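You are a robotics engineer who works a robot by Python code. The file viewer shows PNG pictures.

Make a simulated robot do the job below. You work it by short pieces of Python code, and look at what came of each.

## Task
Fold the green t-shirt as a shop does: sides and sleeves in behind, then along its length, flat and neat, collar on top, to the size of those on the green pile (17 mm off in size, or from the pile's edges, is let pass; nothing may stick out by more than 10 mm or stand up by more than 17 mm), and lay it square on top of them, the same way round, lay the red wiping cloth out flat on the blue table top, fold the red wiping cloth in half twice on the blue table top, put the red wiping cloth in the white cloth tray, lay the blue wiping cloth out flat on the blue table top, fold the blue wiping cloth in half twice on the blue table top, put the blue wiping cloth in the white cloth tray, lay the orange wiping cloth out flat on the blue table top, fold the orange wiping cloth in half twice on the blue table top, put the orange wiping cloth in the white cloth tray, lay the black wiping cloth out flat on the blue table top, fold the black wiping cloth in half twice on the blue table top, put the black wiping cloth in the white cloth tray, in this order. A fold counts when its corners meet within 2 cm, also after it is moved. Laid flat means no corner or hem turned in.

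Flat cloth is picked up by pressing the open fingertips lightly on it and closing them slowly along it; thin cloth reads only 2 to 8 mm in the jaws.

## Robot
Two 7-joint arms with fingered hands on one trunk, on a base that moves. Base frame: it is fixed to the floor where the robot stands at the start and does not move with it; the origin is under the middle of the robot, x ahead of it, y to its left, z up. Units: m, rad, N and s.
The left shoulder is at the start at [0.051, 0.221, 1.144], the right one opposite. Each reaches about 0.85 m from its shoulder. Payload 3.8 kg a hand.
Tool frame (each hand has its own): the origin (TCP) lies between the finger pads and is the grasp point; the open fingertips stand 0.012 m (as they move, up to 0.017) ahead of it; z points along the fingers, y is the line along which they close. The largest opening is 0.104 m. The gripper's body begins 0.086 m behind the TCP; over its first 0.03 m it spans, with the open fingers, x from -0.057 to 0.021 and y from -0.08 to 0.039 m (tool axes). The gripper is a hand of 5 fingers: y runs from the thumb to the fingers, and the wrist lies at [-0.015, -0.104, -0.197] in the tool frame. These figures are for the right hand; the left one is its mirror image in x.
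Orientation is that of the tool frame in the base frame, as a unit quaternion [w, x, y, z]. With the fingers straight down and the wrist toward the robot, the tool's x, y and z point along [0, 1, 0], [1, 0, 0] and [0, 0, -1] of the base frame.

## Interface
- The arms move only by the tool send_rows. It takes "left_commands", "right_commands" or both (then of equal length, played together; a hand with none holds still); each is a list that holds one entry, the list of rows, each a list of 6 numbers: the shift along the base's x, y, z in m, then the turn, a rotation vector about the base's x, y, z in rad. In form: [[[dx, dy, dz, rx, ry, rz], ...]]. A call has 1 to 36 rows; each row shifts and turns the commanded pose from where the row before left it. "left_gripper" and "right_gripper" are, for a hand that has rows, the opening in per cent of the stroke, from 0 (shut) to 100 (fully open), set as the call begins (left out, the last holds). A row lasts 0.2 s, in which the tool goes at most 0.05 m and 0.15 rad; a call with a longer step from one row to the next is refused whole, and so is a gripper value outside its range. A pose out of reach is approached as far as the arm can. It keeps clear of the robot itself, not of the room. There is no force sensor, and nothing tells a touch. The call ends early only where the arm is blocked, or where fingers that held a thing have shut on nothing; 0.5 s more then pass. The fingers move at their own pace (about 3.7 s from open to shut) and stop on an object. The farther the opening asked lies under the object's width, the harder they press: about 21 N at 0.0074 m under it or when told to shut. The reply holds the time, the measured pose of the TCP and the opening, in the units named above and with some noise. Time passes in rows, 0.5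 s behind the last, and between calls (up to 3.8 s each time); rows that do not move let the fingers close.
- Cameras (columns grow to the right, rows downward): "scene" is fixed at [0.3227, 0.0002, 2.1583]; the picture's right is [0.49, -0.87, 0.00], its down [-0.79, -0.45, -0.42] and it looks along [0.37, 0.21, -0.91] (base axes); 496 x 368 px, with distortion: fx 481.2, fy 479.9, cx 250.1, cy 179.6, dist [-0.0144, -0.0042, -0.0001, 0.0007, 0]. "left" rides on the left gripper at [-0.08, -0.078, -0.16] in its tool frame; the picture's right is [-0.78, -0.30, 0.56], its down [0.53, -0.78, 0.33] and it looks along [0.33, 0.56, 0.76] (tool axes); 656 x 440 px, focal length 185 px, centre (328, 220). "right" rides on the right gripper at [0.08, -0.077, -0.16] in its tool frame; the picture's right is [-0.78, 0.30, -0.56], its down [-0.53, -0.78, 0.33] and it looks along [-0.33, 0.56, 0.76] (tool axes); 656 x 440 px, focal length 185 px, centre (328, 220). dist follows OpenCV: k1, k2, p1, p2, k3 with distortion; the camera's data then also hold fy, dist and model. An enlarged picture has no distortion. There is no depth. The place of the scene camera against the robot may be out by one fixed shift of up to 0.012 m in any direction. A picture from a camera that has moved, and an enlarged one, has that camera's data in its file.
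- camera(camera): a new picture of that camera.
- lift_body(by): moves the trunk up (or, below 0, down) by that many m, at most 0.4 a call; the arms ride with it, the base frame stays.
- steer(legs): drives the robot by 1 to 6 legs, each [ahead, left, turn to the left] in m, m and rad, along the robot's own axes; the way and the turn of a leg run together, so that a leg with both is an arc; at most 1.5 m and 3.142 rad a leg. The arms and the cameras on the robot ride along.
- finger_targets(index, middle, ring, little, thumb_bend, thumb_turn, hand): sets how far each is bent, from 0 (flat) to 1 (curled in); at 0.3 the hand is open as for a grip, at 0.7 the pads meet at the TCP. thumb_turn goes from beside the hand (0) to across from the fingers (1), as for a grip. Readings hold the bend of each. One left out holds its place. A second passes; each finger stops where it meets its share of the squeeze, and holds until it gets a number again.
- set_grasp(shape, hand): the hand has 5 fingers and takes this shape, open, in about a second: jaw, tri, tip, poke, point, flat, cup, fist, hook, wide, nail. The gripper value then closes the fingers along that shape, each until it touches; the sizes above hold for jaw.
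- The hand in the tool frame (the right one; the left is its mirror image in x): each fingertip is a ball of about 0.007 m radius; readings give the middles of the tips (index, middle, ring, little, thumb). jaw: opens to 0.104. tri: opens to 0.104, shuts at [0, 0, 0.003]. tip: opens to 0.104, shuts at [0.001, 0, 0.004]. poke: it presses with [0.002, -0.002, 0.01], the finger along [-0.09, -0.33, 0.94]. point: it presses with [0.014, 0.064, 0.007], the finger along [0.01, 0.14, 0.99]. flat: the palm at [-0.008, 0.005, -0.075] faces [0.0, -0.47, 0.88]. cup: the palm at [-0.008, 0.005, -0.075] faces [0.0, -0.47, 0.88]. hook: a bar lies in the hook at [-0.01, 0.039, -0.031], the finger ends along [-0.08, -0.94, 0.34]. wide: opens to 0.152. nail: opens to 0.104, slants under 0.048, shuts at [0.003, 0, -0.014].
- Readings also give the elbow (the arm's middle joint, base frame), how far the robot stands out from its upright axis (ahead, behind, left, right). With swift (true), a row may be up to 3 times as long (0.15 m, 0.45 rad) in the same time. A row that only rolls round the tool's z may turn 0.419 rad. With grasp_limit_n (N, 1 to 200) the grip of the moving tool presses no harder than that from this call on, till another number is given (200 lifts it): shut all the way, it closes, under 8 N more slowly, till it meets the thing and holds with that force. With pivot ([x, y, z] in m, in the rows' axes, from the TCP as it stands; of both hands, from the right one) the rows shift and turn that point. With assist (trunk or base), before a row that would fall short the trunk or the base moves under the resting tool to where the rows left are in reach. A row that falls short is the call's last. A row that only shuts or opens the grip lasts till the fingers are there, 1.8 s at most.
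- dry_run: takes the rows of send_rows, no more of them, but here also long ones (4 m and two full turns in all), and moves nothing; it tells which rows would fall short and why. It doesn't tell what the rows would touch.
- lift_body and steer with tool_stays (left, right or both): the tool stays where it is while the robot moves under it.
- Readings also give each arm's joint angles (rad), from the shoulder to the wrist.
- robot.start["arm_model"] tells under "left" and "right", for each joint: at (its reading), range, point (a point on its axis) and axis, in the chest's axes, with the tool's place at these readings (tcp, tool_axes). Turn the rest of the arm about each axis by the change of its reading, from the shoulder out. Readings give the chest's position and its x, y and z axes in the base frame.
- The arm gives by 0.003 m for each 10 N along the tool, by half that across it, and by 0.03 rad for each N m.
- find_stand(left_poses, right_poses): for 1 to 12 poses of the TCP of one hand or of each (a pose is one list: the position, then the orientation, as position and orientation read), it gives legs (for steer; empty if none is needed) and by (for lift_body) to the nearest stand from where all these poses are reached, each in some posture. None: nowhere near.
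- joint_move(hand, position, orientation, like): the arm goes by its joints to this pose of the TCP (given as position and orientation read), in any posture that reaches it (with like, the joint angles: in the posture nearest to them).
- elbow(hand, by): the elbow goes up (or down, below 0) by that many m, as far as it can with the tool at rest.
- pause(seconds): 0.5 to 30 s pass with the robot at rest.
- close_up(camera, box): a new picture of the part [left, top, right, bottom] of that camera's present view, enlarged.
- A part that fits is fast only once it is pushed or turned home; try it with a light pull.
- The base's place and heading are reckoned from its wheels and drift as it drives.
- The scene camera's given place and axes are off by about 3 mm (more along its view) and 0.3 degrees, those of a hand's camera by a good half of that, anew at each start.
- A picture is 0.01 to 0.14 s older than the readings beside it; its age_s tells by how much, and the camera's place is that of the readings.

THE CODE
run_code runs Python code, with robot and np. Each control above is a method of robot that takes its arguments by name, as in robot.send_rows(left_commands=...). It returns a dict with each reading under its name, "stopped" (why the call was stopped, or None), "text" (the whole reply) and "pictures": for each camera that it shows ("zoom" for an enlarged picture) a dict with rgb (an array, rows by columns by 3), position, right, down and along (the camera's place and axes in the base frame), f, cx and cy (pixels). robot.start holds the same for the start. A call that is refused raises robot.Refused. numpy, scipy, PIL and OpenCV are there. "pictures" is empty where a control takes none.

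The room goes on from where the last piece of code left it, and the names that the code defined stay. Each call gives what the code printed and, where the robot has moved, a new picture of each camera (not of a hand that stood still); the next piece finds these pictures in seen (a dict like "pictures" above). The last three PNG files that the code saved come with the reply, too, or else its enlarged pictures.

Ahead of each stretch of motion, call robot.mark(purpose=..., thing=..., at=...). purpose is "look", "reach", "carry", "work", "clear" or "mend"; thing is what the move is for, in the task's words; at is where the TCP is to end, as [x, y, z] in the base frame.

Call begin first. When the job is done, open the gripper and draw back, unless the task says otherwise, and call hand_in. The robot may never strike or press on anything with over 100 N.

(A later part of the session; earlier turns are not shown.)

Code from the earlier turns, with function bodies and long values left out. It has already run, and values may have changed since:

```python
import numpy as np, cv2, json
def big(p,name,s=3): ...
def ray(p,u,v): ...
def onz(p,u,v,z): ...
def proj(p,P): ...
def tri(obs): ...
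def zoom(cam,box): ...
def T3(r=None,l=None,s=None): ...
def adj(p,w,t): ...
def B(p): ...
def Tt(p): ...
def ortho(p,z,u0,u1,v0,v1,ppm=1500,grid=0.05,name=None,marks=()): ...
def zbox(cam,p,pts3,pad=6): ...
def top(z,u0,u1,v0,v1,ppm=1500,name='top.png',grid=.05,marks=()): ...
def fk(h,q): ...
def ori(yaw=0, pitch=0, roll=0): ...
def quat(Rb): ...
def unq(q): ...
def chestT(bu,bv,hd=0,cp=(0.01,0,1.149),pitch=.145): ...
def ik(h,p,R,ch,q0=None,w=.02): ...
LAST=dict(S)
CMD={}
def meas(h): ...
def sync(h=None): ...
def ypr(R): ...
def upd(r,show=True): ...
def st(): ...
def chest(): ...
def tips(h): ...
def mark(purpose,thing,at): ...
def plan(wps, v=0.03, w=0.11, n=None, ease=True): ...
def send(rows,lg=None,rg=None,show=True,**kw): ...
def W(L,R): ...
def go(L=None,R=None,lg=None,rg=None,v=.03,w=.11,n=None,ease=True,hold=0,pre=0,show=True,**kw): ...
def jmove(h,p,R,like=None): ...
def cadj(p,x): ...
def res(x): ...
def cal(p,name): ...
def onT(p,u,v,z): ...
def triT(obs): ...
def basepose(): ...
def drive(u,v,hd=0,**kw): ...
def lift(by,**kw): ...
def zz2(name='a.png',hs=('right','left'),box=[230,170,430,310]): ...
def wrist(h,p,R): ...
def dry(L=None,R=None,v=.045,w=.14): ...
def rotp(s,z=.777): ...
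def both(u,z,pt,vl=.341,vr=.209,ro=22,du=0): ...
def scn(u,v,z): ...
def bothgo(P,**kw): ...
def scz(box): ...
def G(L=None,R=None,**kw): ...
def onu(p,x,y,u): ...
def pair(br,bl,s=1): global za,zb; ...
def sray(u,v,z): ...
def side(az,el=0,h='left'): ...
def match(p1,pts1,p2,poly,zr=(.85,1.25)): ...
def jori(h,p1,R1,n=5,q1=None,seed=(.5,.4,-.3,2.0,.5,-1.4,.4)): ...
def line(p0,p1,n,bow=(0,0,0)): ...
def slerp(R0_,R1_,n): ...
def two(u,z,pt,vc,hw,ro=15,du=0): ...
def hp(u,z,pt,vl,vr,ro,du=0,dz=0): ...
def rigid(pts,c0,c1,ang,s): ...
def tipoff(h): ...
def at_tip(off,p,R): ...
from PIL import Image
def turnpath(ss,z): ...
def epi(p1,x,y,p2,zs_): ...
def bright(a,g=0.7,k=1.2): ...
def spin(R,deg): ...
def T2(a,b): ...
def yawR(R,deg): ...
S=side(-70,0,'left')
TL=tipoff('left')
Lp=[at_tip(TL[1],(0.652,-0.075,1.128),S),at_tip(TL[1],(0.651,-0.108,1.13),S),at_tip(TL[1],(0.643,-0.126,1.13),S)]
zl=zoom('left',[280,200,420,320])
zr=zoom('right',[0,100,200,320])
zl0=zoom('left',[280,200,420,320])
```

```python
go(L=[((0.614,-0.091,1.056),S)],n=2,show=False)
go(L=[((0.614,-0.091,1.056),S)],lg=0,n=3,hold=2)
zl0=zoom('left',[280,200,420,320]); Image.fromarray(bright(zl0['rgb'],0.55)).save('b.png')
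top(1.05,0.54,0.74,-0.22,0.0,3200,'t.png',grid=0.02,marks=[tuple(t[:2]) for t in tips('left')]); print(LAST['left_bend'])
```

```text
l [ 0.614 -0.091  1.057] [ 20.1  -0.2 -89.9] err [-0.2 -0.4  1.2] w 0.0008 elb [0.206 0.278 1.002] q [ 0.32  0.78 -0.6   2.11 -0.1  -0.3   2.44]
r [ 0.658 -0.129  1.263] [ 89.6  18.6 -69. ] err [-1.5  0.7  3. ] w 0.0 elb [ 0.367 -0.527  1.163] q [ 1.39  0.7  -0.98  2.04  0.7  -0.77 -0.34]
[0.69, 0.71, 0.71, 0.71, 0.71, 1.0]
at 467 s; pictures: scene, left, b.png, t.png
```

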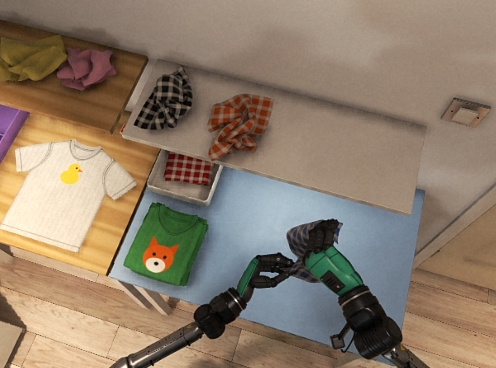

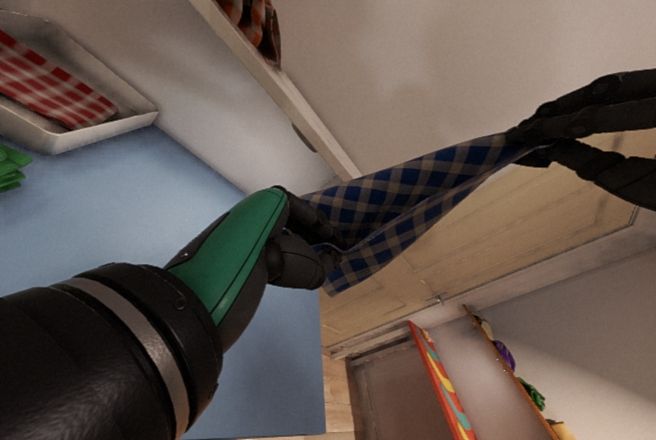

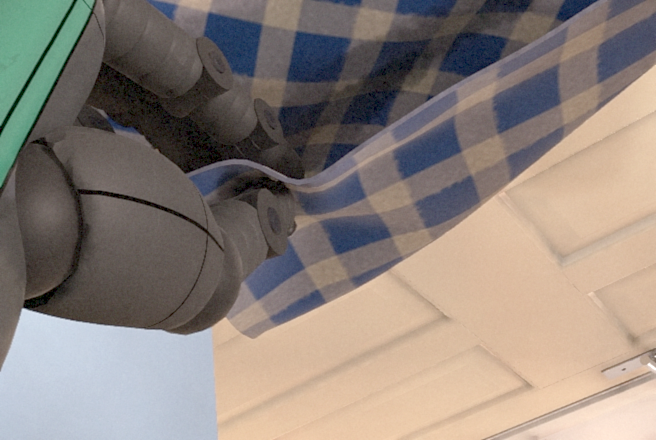

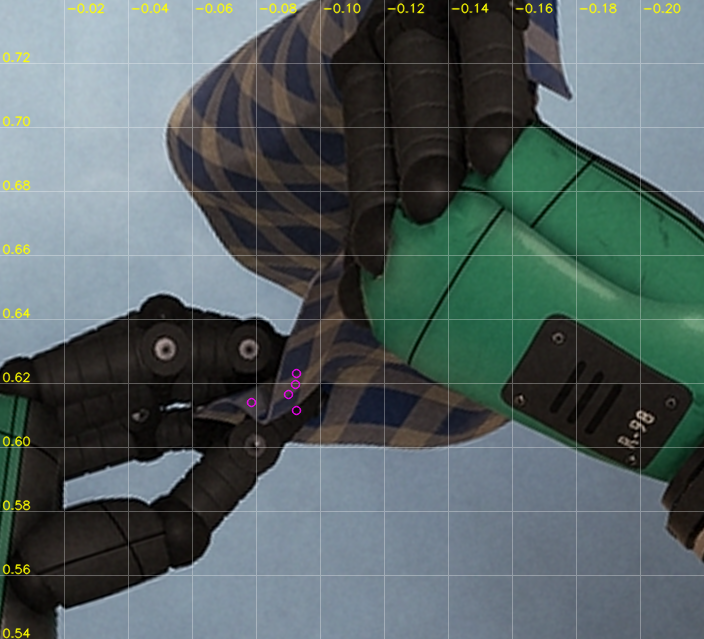

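```python
def unify(u,z,pt,vc,hw,ro=15,n=6,mode='j'):
    pl,Rl_=CMD['left']; pr,Rr_=CMD['right']
    (tl,RL),(tr,RR_)=two(u,z,pt,vc,hw,ro)
    tl=np.array(tl,float); tr=np.array(tr,float)
    d0=pl-pr; d1=tl-tr; c0=(pl+pr)/2; c1=(tl+tr)/2
    if mode=='j':
        Ls=jori('left',tl,RL,n); Rs=jori('right',tr,RR_,n)
    else:
        Ls=slerp(Rl_,RL,n); Rs=slerp(Rr_,RR_,n)
    L=[];R=[]
    for i in range(n):
        s=(i+1)/n; d=d0*(1-s)+d1*s; d=d/np.linalg.norm(d)*(np.linalg.norm(d0)*(1-s)+np.linalg.norm(d1)*s-0.02*np.sin(np.pi*s))
        c=c0*(1-s)+c1*s
        L.append((c+d/2,Ls[i])); R.append((c-d/2,Rs[i]))
    return L,R
print(two(0.55,1.10,30,-0.135,0.10))
for mode in ('s','j'):
    L,R=unify(0.555,1.09,30,-0.135,0.10,mode=mode)
    for a,b in zip(L,R): print(np.round(a[0],3),np.round(ypr(a[1])),np.round(b[0],3),np.round(ypr(b[1])))
    print(dry(L,R))
```

```text
(((0.55, -0.035, 1.1), array([[ 0.129,  0.866,  0.483],
       [ 0.966,  0.   , -0.259],
       [-0.224,  0.5  , -0.837]])), ((0.55, -0.23500000000000001, 1.1), array([[-0.129,  0.866,  0.483],
       [ 0.966,  0.   ,  0.259],
       [ 0.224,  0.5  , -0.837]])))
[ 0.603 -0.079  1.055] [ 20.   6. -79.] [ 0.644 -0.15   1.238] [ 79.  28. -59.]
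[ 0.592 -0.066  1.058] [ 18.  12. -67.] [ 0.627 -0.172  1.213] [ 65.  35. -46.]
[ 0.583 -0.053  1.064] [ 16.  18. -55.] [ 0.609 -0.193  1.184] [ 49.  40. -31.]
[ 0.573 -0.042  1.073] [ 12.  23. -43.] [ 0.591 -0.211  1.152] [ 31.  40. -14.]
[ 0.564 -0.037  1.083] [  6.  27. -29.] [ 0.573 -0.225  1.12 ] [14. 37.  2.]
[ 0.555 -0.035  1.09 ] [ -0.  30. -15.] [ 0.555 -0.235  1.09 ] [-0. 30. 15.]
left hand would fall short: row 11 (row 11: joint 4 at its end (1 is at the shoulder); short by 0.007 m and 0.105 rad; the last pose is in reach with the trunk moved by 0.05 m; with assist the robot looks for a place from which the rows are in reach)
right hand would fall short: row 11 (row 11: joint 4 at its end (1 is at the shoulder); short by 0.015 m and 0.105 rad; the last pose is in reach with the trunk moved by 0.05 m; with assist the robot looks for a place from which the rows are in reach)
False
ik err 0.013945176029996034
ik err 0.013685879452390066
[ 0.603 -0.079  1.055] [ 25.   8. -81.] [ 0.644 -0.15   1.238] [ 82.  26. -58.]
[ 0.592 -0.066  1.058] [ 28.  16. -71.] [ 0.627 -0.172  1.213] [ 72.  32. -46.]
[ 0.583 -0.053  1.064] [ 26.  22. -59.] [ 0.609 -0.193  1.184] [ 57.  36. -31.]
[ 0.573 -0.042  1.073] [ 20.  27. -45.] [ 0.591 -0.211  1.152] [ 39.  38. -15.]
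[ 0.564 -0.037  1.083] [ 11.  29. -30.] [ 0.573 -0.225  1.12 ] [19. 35.  1.]
[ 0.555 -0.035  1.09 ] [ -0.  30. -15.] [ 0.555 -0.235  1.09 ] [ 0. 30. 15.]
left hand would fall short: row 11 (row 11: joint 4 at its end (1 is at the shoulder); short by 0.007 m and 0.105 rad; the last pose is in reach with the trunk moved by 0.05 m; with assist the robot looks for a place from which the rows are in reach)
right hand would fall short: row 12 (row 12: joint 4 at its end (1 is at the shoulder); short by 0.009 m and 0.07 rad; the last pose is in reach with the trunk moved by 0.05 m; with assist the robot looks for a place from which the rows are in reach)
False
at 469 s; pictures: scene
```

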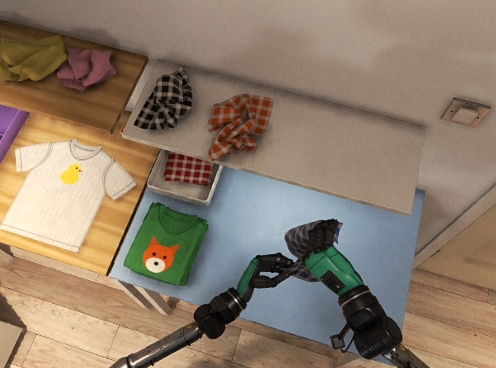

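```python
L,R=unify(0.60,1.07,20,-0.135,0.102,mode='s')
mark('carry','blue wiping cloth',(0.60,-0.237,1.07))
G(L=L,R=R,v=0.025,w=0.10)
zz2('a.png',('right','left'),[0,100,656,440])
zs=scz([225,215,345,305]); Image.fromarray(zs['rgb']).save('t.png')
```

```text
dry ok
l [ 0.6   -0.033  1.071] [  0.1  20.2 -14.8] err [-0.5 -0.3  1. ] w 0.0 elb [0.294 0.322 1.149] q [ 1.23  1.03 -1.12  2.3   0.6  -1.18  1.34]
r [ 0.598 -0.236  1.073] [-0.  19.7 14.9] err [-1.7  0.5  2.7] w 0.0 elb [ 0.291 -0.548  1.051] q [ 0.76  0.76 -0.62  2.3   0.49 -1.39  1.03]
at 474 s; pictures: scene, right, left, a.png, t.png
```

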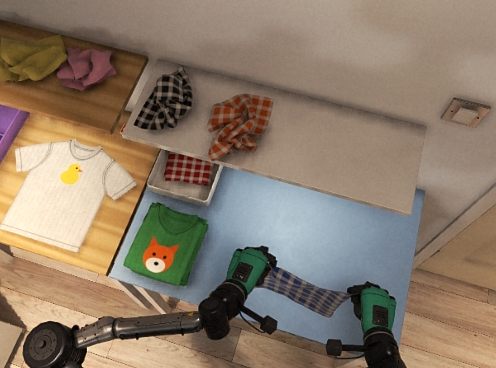

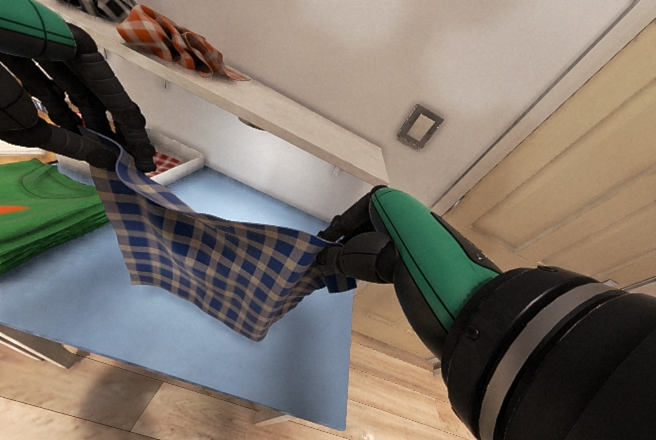

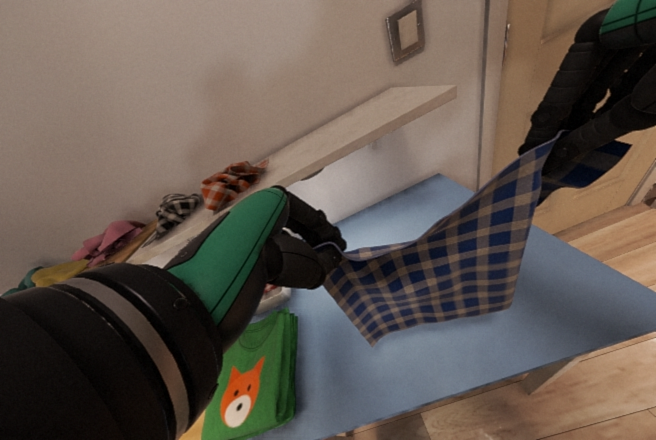

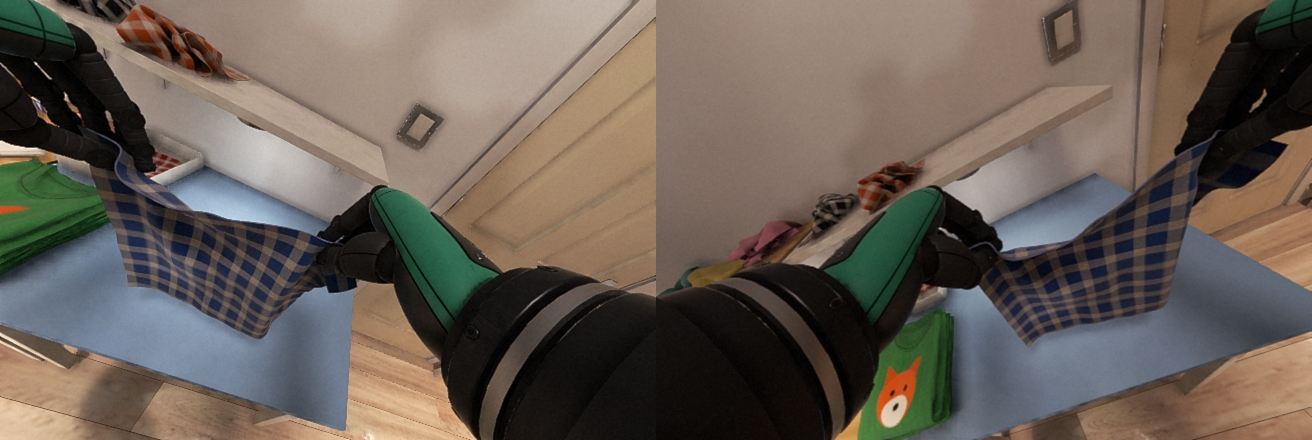

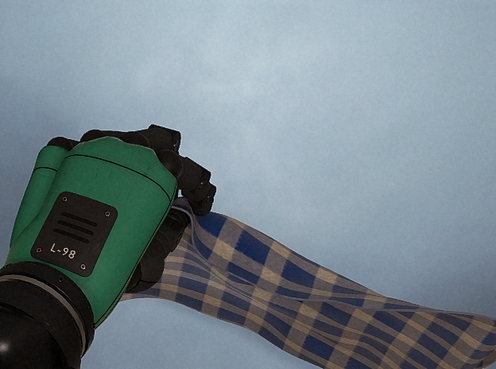

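```python
zr=zoom('right',[70,110,370,360]); zl=zoom('left',[310,120,650,360])
Image.fromarray(bright(zr['rgb'],0.7)).resize((1312,880),Image.LANCZOS).save('a.png'); Image.fromarray(bright(zl['rgb'],0.6)).resize((1312,880),Image.LANCZOS).save('b.png')
top(0.85,0.52,0.72,-0.34,0.04,2400,'t.png',grid=0.02)
```

```text
at 475 s; pictures: a.png, b.png, t.png
```

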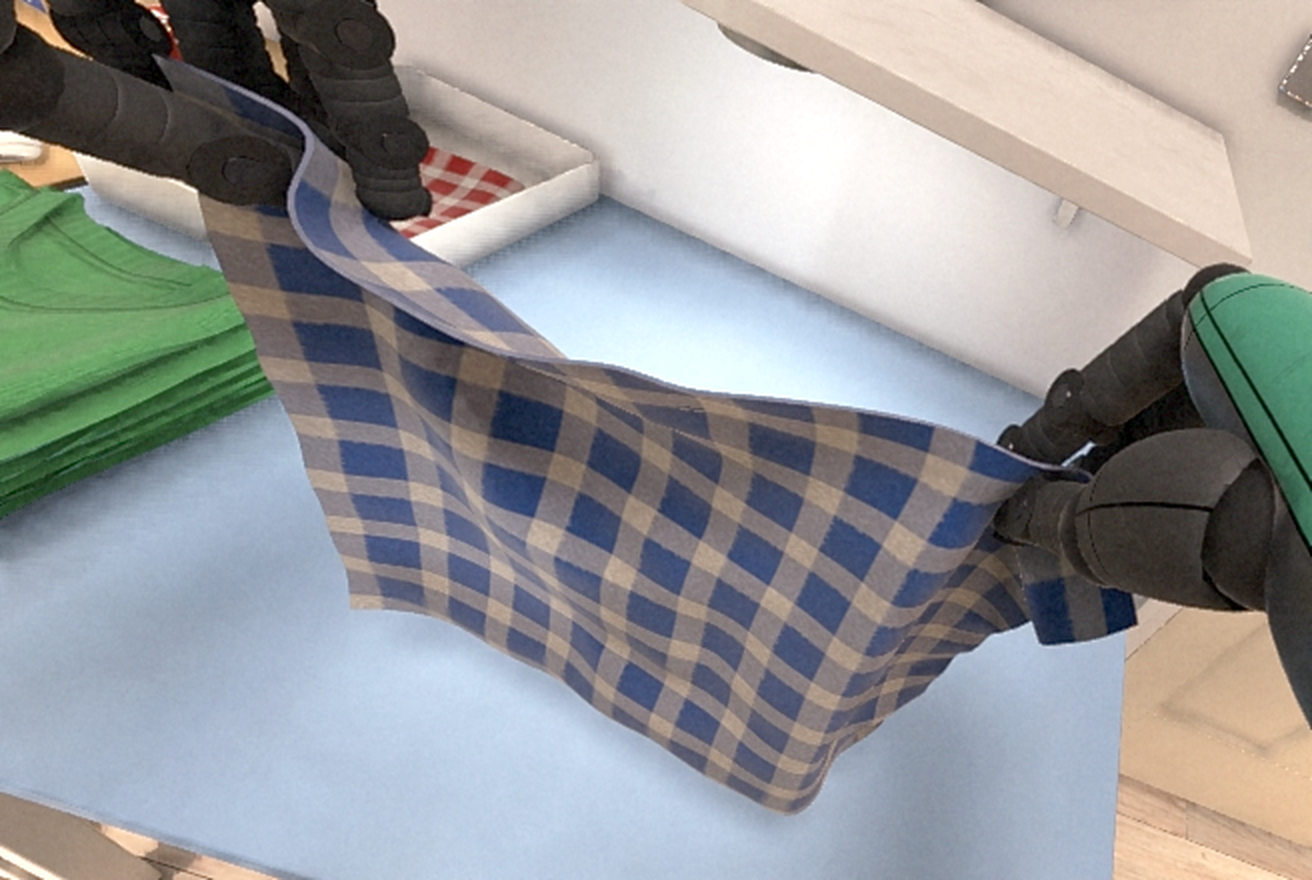

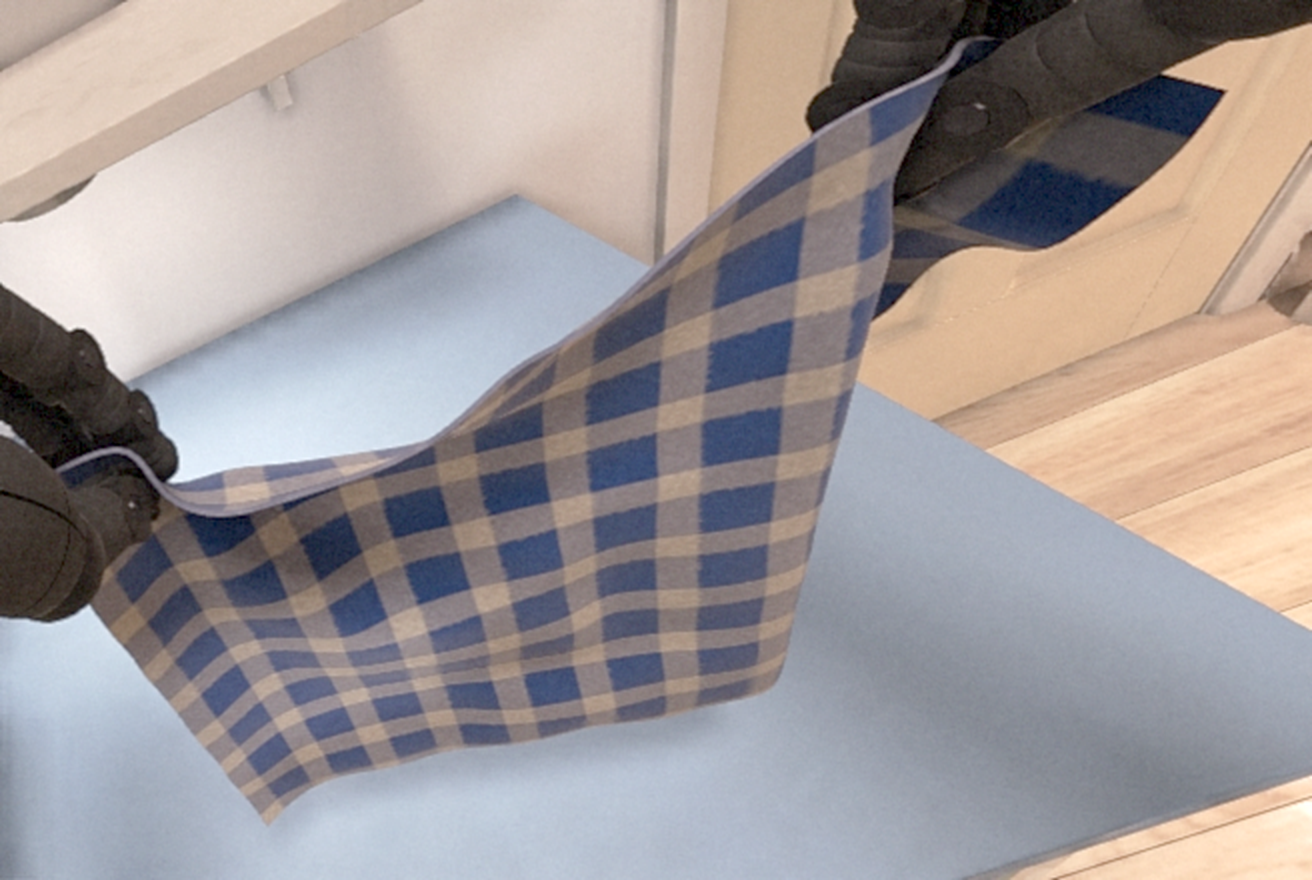

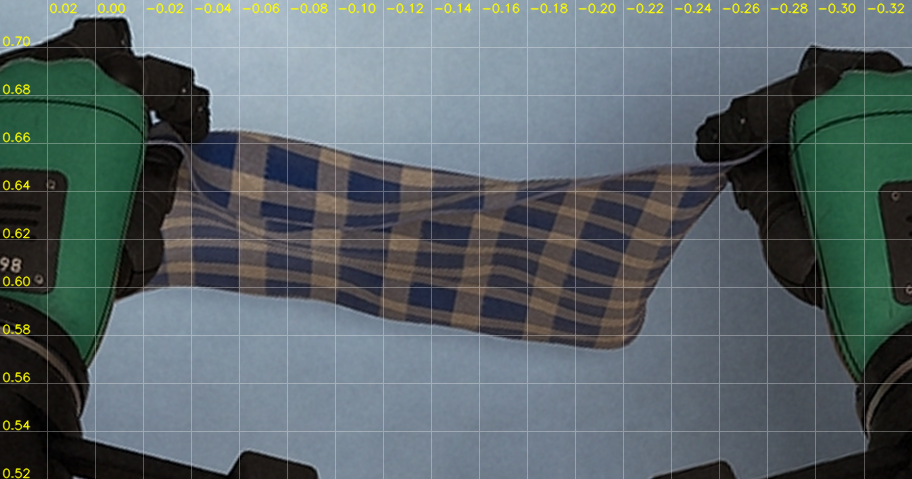

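```python
mark('carry','blue wiping cloth',(0.756,-0.24,0.779))
drive(-0.035,-0.135,0)
lift(-0.11)
zz2('a.png',('right','left'),[0,100,656,440])
```

```text
l [ 0.471 -0.03   1.071] [  0.1  20.2 -14.8] err [0. 0. 0.] w 0.0 elb [0.164 0.324 1.149] q [ 1.23  1.03 -1.12  2.3   0.6  -1.18  1.34]
r [ 0.469 -0.233  1.073] [-0.  19.7 14.9] err [0. 0. 0.] w 0.0 elb [ 0.163 -0.545  1.051] q [ 0.76  0.76 -0.62  2.3   0.49 -1.39  1.03]
base [-0.029 -0.133  0.006] [0.54, 0.39, 0.53, 0.48]
l [ 0.47  -0.031  0.963] [  0.   20.2 -15. ] err [0. 0. 0.] w 0.0 elb [0.185 0.292 0.937] q [ 0.86  0.83 -0.59  2.43  0.51 -1.43  1.08]
r [ 0.469 -0.233  0.965] [ 0.3 19.8 14.9] err [0. 0. 0.] w 0.0 elb [ 0.183 -0.501  0.878] q [ 0.7   0.56 -0.41  2.42  0.39 -1.57  0.85]
[-0.    -0.134  1.097] [ 0.978  0.001 -0.208] [-0.173, 0.284]
at 479 s; pictures: scene, right, left, a.png
```

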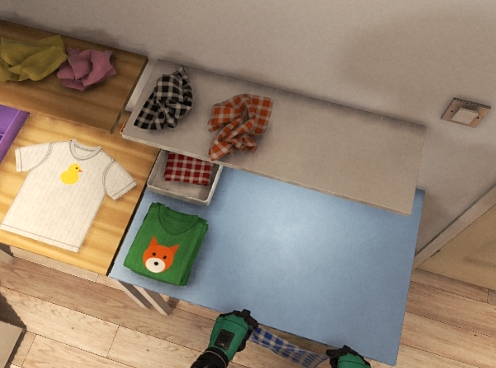

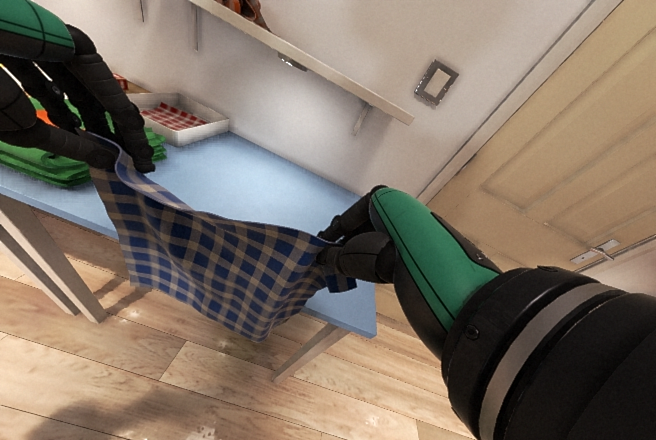

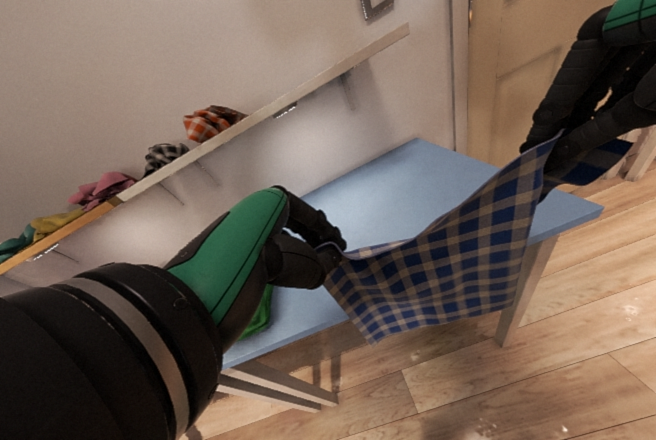

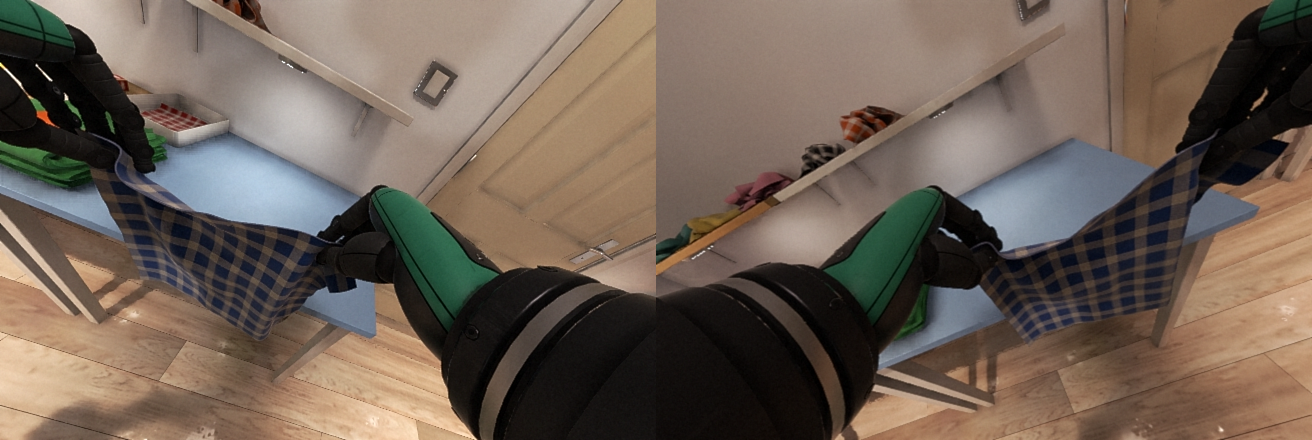

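```python
HW=0.1055
P=[two(.472,.90,10,-0.140,HW,14),two(.482,.835,3,-0.145,HW,13),two(.525,.808,-3,-0.140,HW,13),two(.585,.797,-10,-0.134,HW,13)]
bothgo(P,v=0.022)
zz2('a.png',('right','left'),[60,100,640,440])
top(0.76,0.42,0.70,-0.34,0.06,2400,'t.png',grid=0.02)
```

```text
dry ok
l [ 0.585 -0.028  0.795] [ -0.1  -9.8 -12.8] err [ 0.2  0.6 -1.5] w 0.0 elb [0.249 0.21  0.924] q [ 1.03  0.5  -0.76  1.54  0.74 -1.37  0.75]
r [ 0.585 -0.24   0.794] [ -0.2 -10.3  12.7] err [ 0.4 -0.7 -2.9] w 0.0 elb [ 0.239 -0.44   0.891] q [ 0.91  0.35 -0.53  1.54  0.56 -1.48  0.61]
at 485 s; pictures: scene, right, left, a.png, t.png
```

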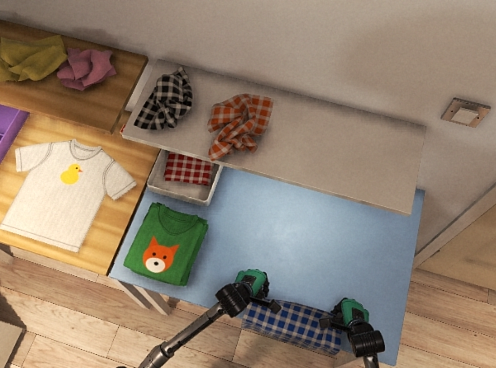

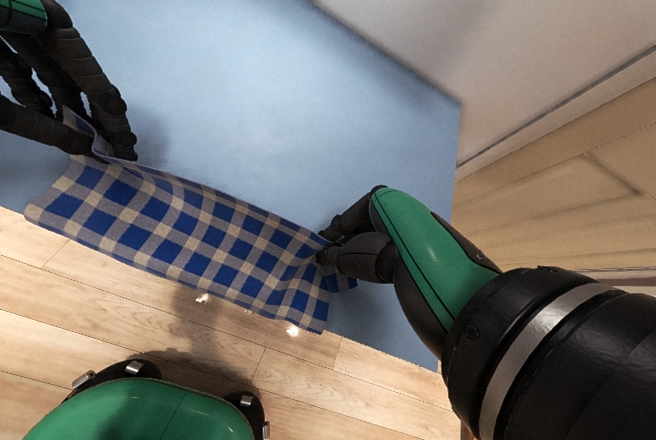

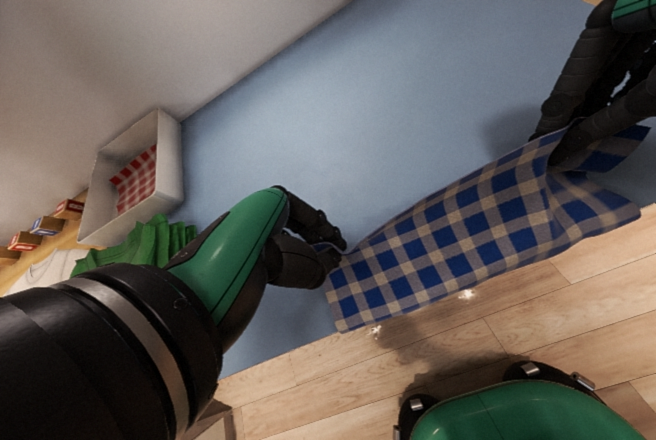

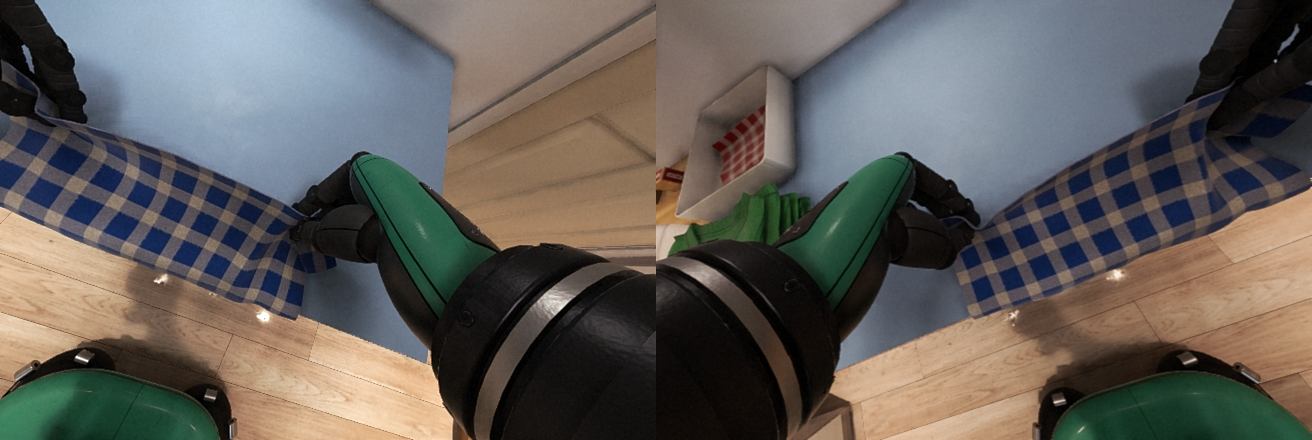

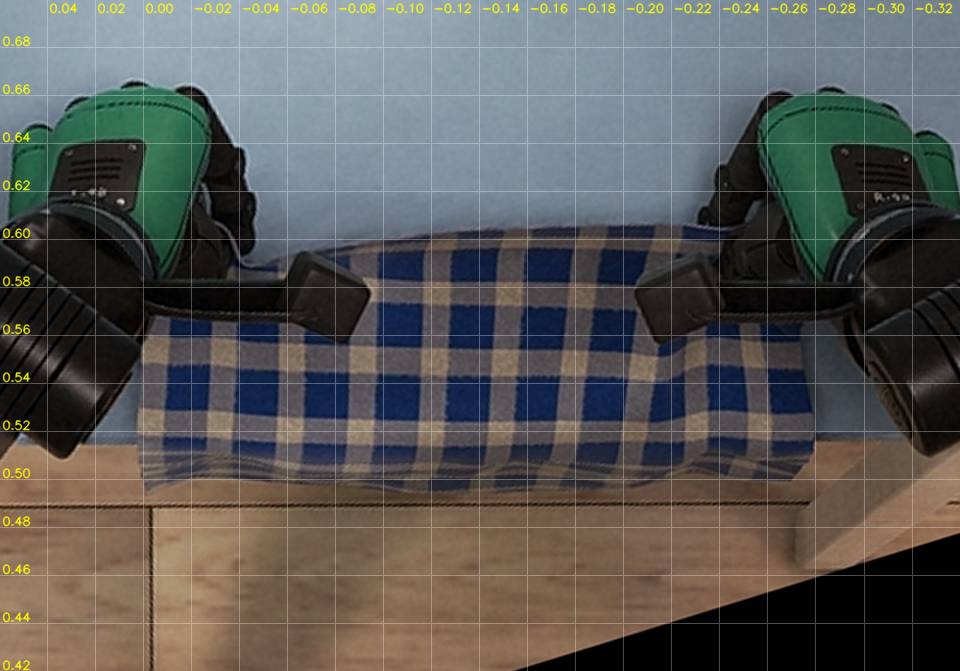

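```python
drive(0.11,-0.135,0)
top(0.76,0.42,0.82,-0.34,0.06,2200,'t.png',grid=0.02)
zz2('a.png',('right','left'),[60,100,640,440])
```

```text
l [ 0.723 -0.035  0.795] [ -0.4  -9.8 -12.8] err [0. 0. 0.] w 0.0 elb [0.388 0.205 0.924] q [ 1.03  0.5  -0.76  1.54  0.74 -1.36  0.75]
r [ 0.722 -0.247  0.794] [ -0.6 -10.2  12.7] err [0. 0. 0.] w 0.0 elb [ 0.374 -0.445  0.891] q [ 0.91  0.35 -0.53  1.54  0.56 -1.48  0.61]
base [ 0.109 -0.137 -0.006] [0.67, 0.38, 0.42, 0.38]
at 489 s; pictures: scene, right, left, t.png, a.png
```

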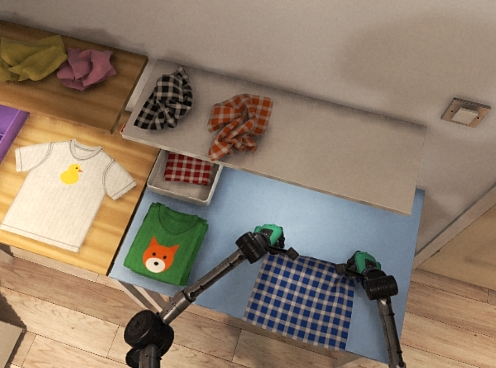

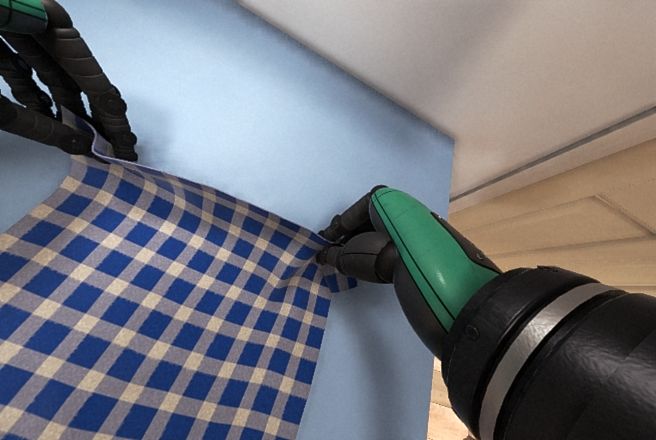

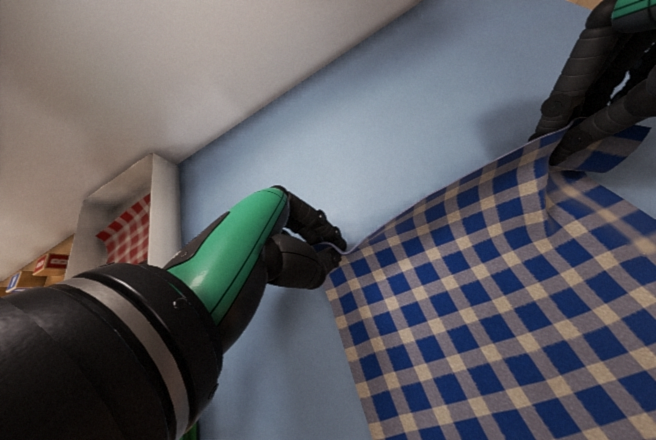

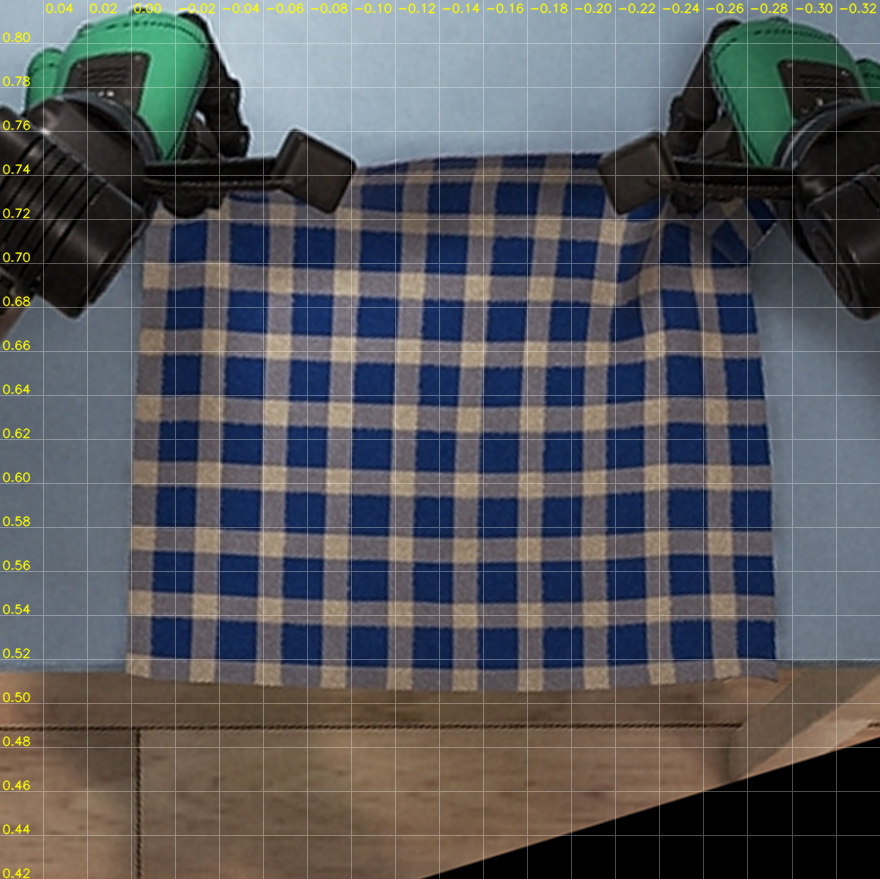

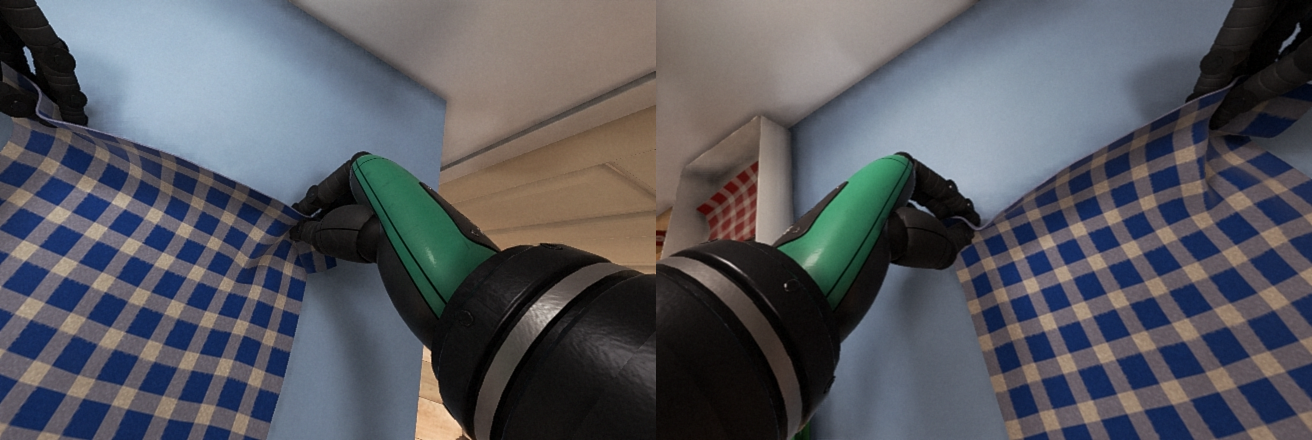

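```python
VC=-0.141
bothgo([two(.742,.787,-20,VC,0.107,13),two(.754,.780,-28,VC,0.107,13)],v=0.012,w=0.07)
top(0.76,0.48,0.84,-0.34,0.06,2200,'t.png',grid=0.02)
pair([290,200,400,320],[250,200,360,320])
```

```text
dry ok
l [ 0.753 -0.034  0.78 ] [ -0.1 -27.9 -12.9] err [-0.7  0.5  0.1] w 0.0 elb [0.44  0.135 0.969] q [ 1.28  0.26 -0.78  0.92  0.88 -1.49  0.53]
r [ 0.754 -0.248  0.78 ] [  0.1 -28.1  13.2] err [-0.2 -0.2  0.4] w 0.0 elb [ 0.434 -0.391  0.955] q [ 1.22  0.16 -0.54  0.9   0.67 -1.56  0.44]
at 491 s; pictures: scene, right, left, t.png, a.png
```

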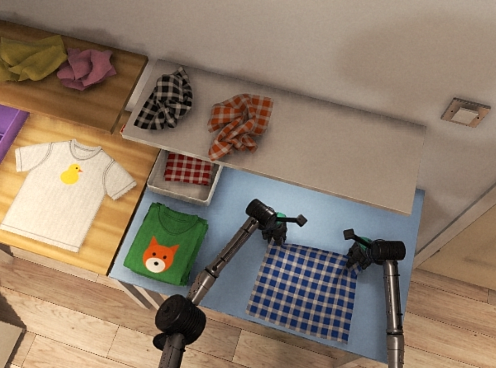

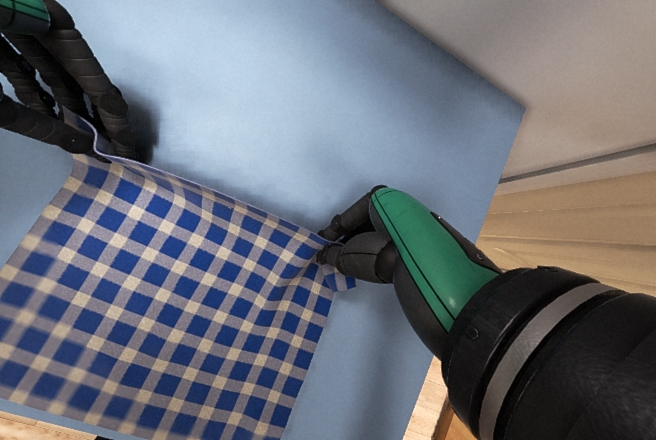

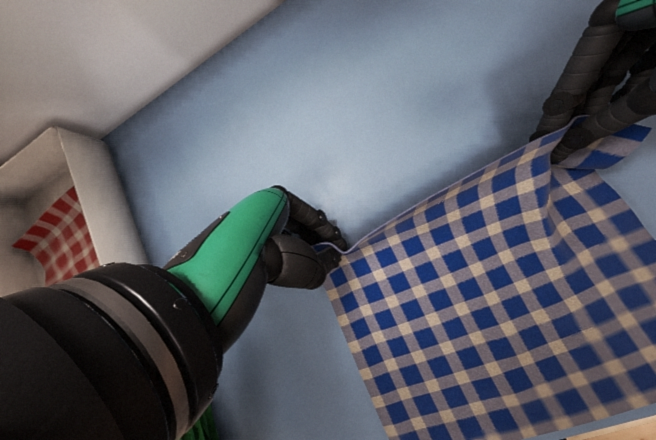

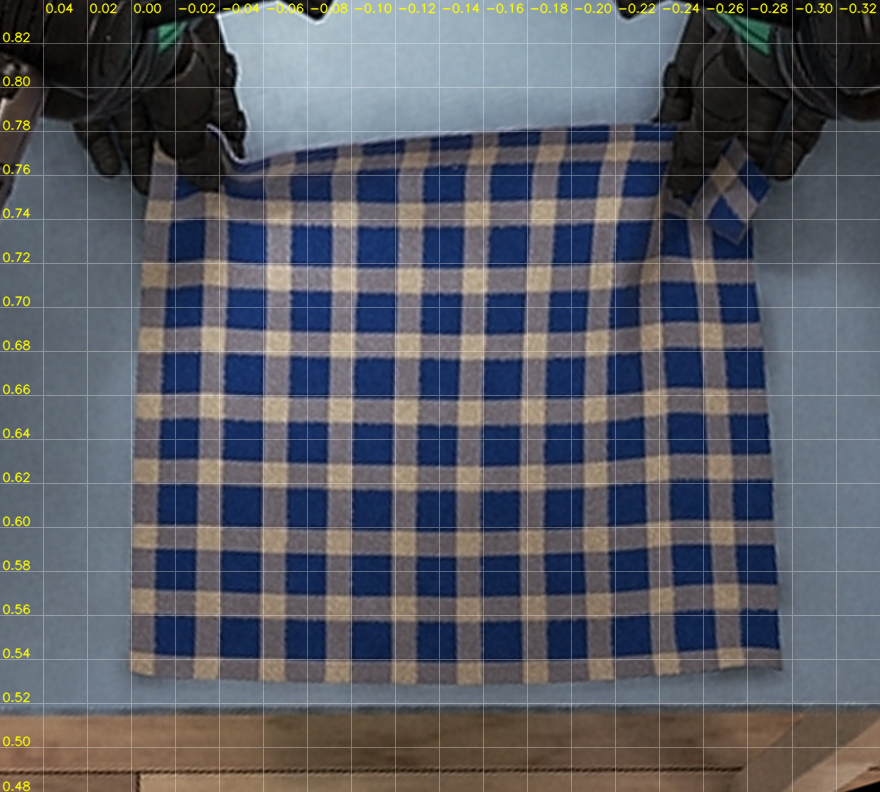

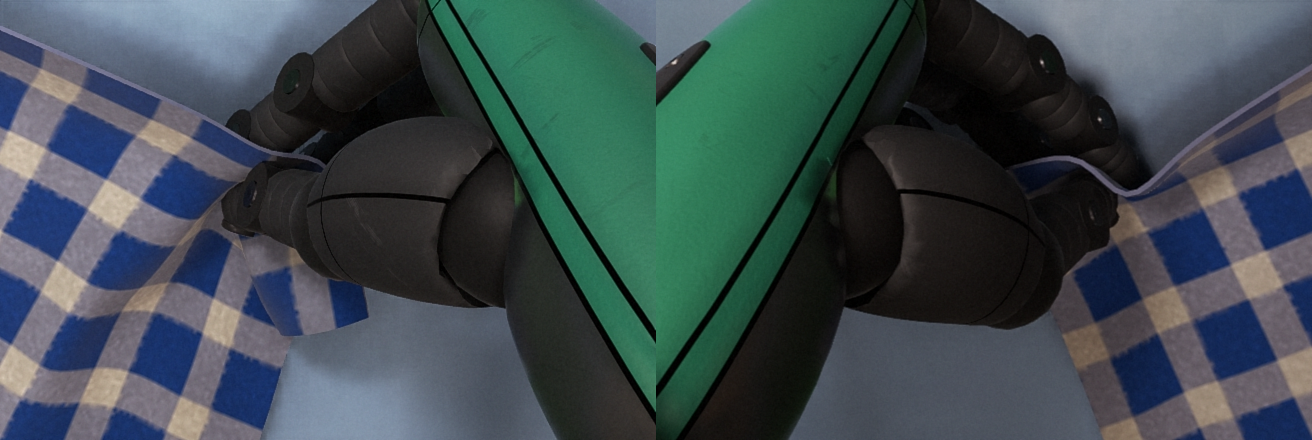

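```python
mark('clear','blue wiping cloth',(0.812,-0.272,0.781))
P=[hp(.762,.781,-24,-0.034,-0.250,13),hp(.785,.780,-10,-0.030,-0.262,11),hp(.812,.781,0,-0.026,-0.274,9)]
bothgo(P,lg=26,rg=26,pre=3,v=0.010,w=0.06)
top(0.76,0.48,0.86,-0.34,0.06,2200,'t.png',grid=0.02)
pair([230,200,400,340],[250,200,420,340])
```

```text
dry ok
l [ 0.812 -0.026  0.781] [-0.  0. -9.] err [-0.3  0.4  0.1] w 0.0263 elb [0.415 0.168 0.938] q [ 1.14  0.37 -0.81  1.2   0.61 -1.11  0.62]
r [ 0.812 -0.274  0.781] [ 0.2 -0.2  8.9] err [-0.3 -0.   0.1] w 0.0266 elb [ 0.402 -0.427  0.915] q [ 1.04  0.28 -0.56  1.2   0.49 -1.18  0.45]
at 494 s; pictures: scene, right, left, t.png, a.png
```

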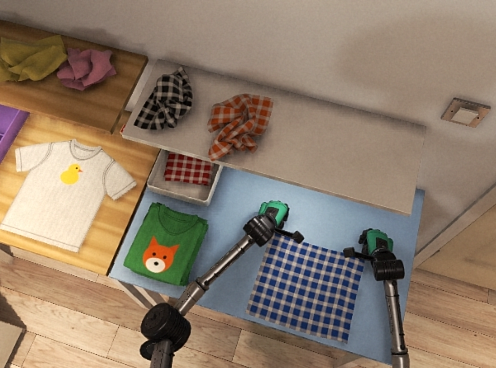

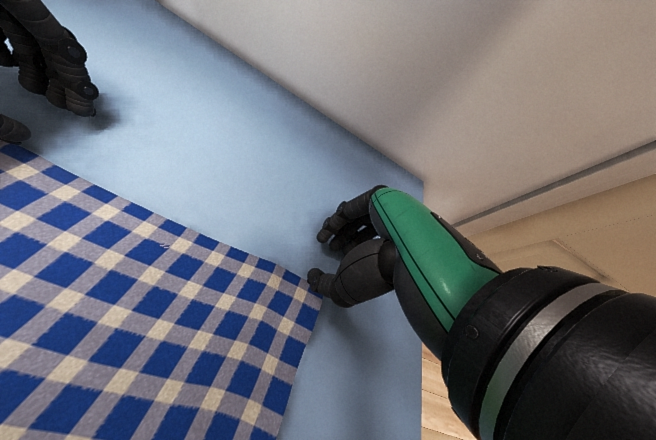

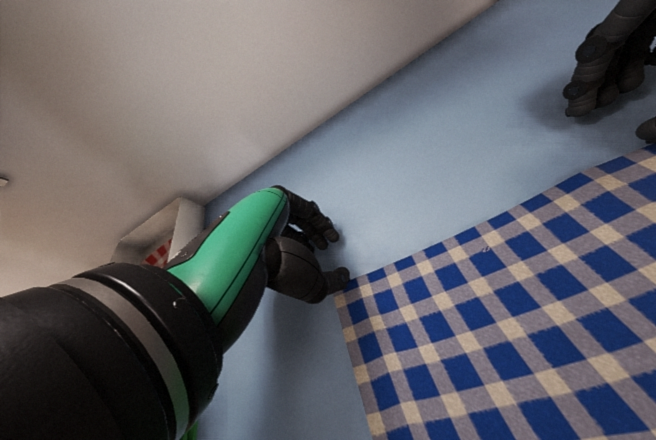

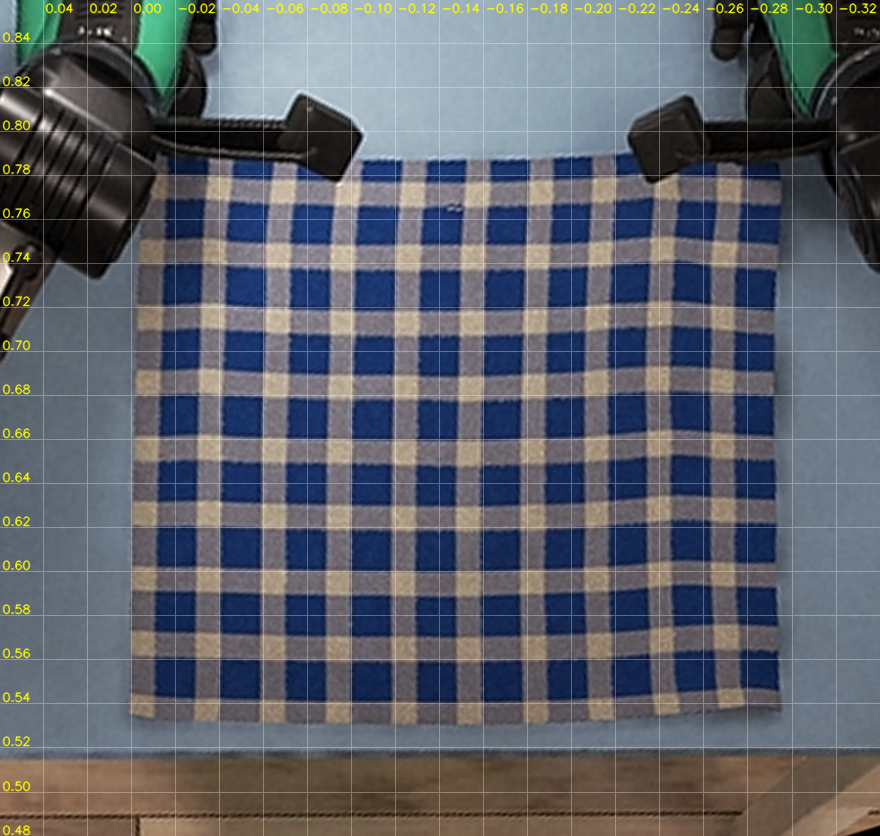

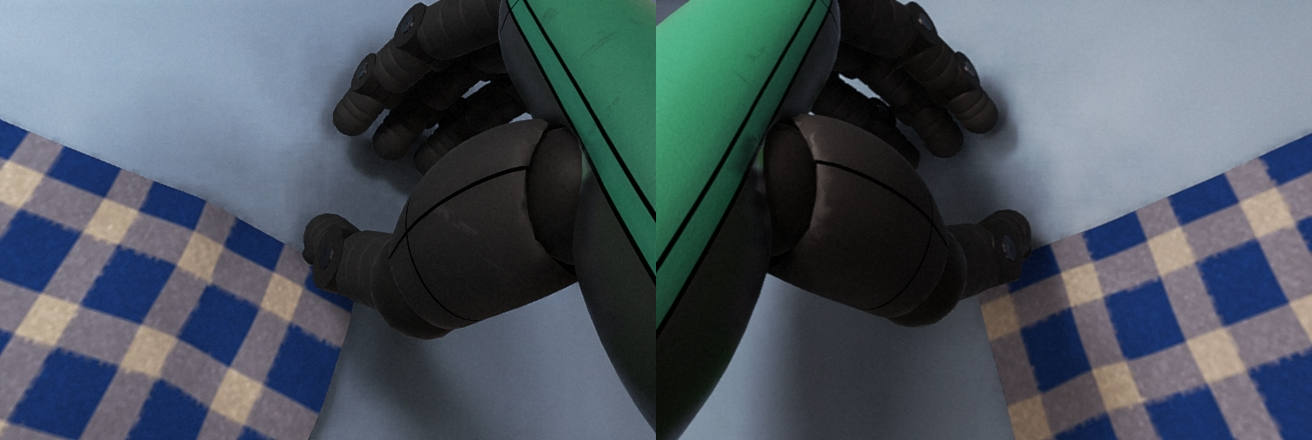

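```python
vl,vr=-0.028,-0.266
mark('reach','blue wiping cloth',(0.544,vr,0.747))
P=[hp(.805,.81,8,vl,vr-0.005,10),hp(.70,.835,24,vl,vr,12),hp(.60,.822,38,vl,vr,14),hp(.53,.803,52,vl,vr,14),hp(.497,.775,59,vl,vr,14),hp(.505,.750,60,vl,vr,14),hp(.544,.747,60,vl,vr,14)]
bothgo(P,lg=58,rg=58,v=0.03,w=0.11)
mk=[tuple(t[:2]) for t in np.vstack([tips('left')[:4],tips('right')[:4]])]
top(0.76,0.48,0.84,-0.34,0.06,2400,'t.png',grid=0.02,marks=mk)
print(tips('left')); print(tips('right'))
```

```text
dry ok
l [ 0.544 -0.028  0.748] [ -0.4  60.2 -13.6] err [-0.  -0.3  0.5] w 0.0602 elb [0.142 0.277 0.872] q [-0.05  0.8  -0.79  2.05 -1.72 -0.85  2.22]
r [ 0.543 -0.266  0.747] [-0.  59.9 13.9] err [-0.6 -0.4  0.2] w 0.0591 elb [ 0.013 -0.342  0.845] q [-0.48 -0.05 -0.07  2.06 -0.55  0.37  0.58]
[[ 0.564 -0.035  0.778]
 [ 0.569 -0.019  0.776]
 [ 0.568 -0.001  0.777]
 [ 0.563  0.015  0.783]
 [ 0.528 -0.029  0.714]]
[[ 0.564 -0.26   0.778]
 [ 0.568 -0.276  0.777]
 [ 0.568 -0.294  0.776]
 [ 0.562 -0.312  0.783]
 [ 0.526 -0.266  0.714]]
at 498 s; pictures: scene, right, left, t.png
```

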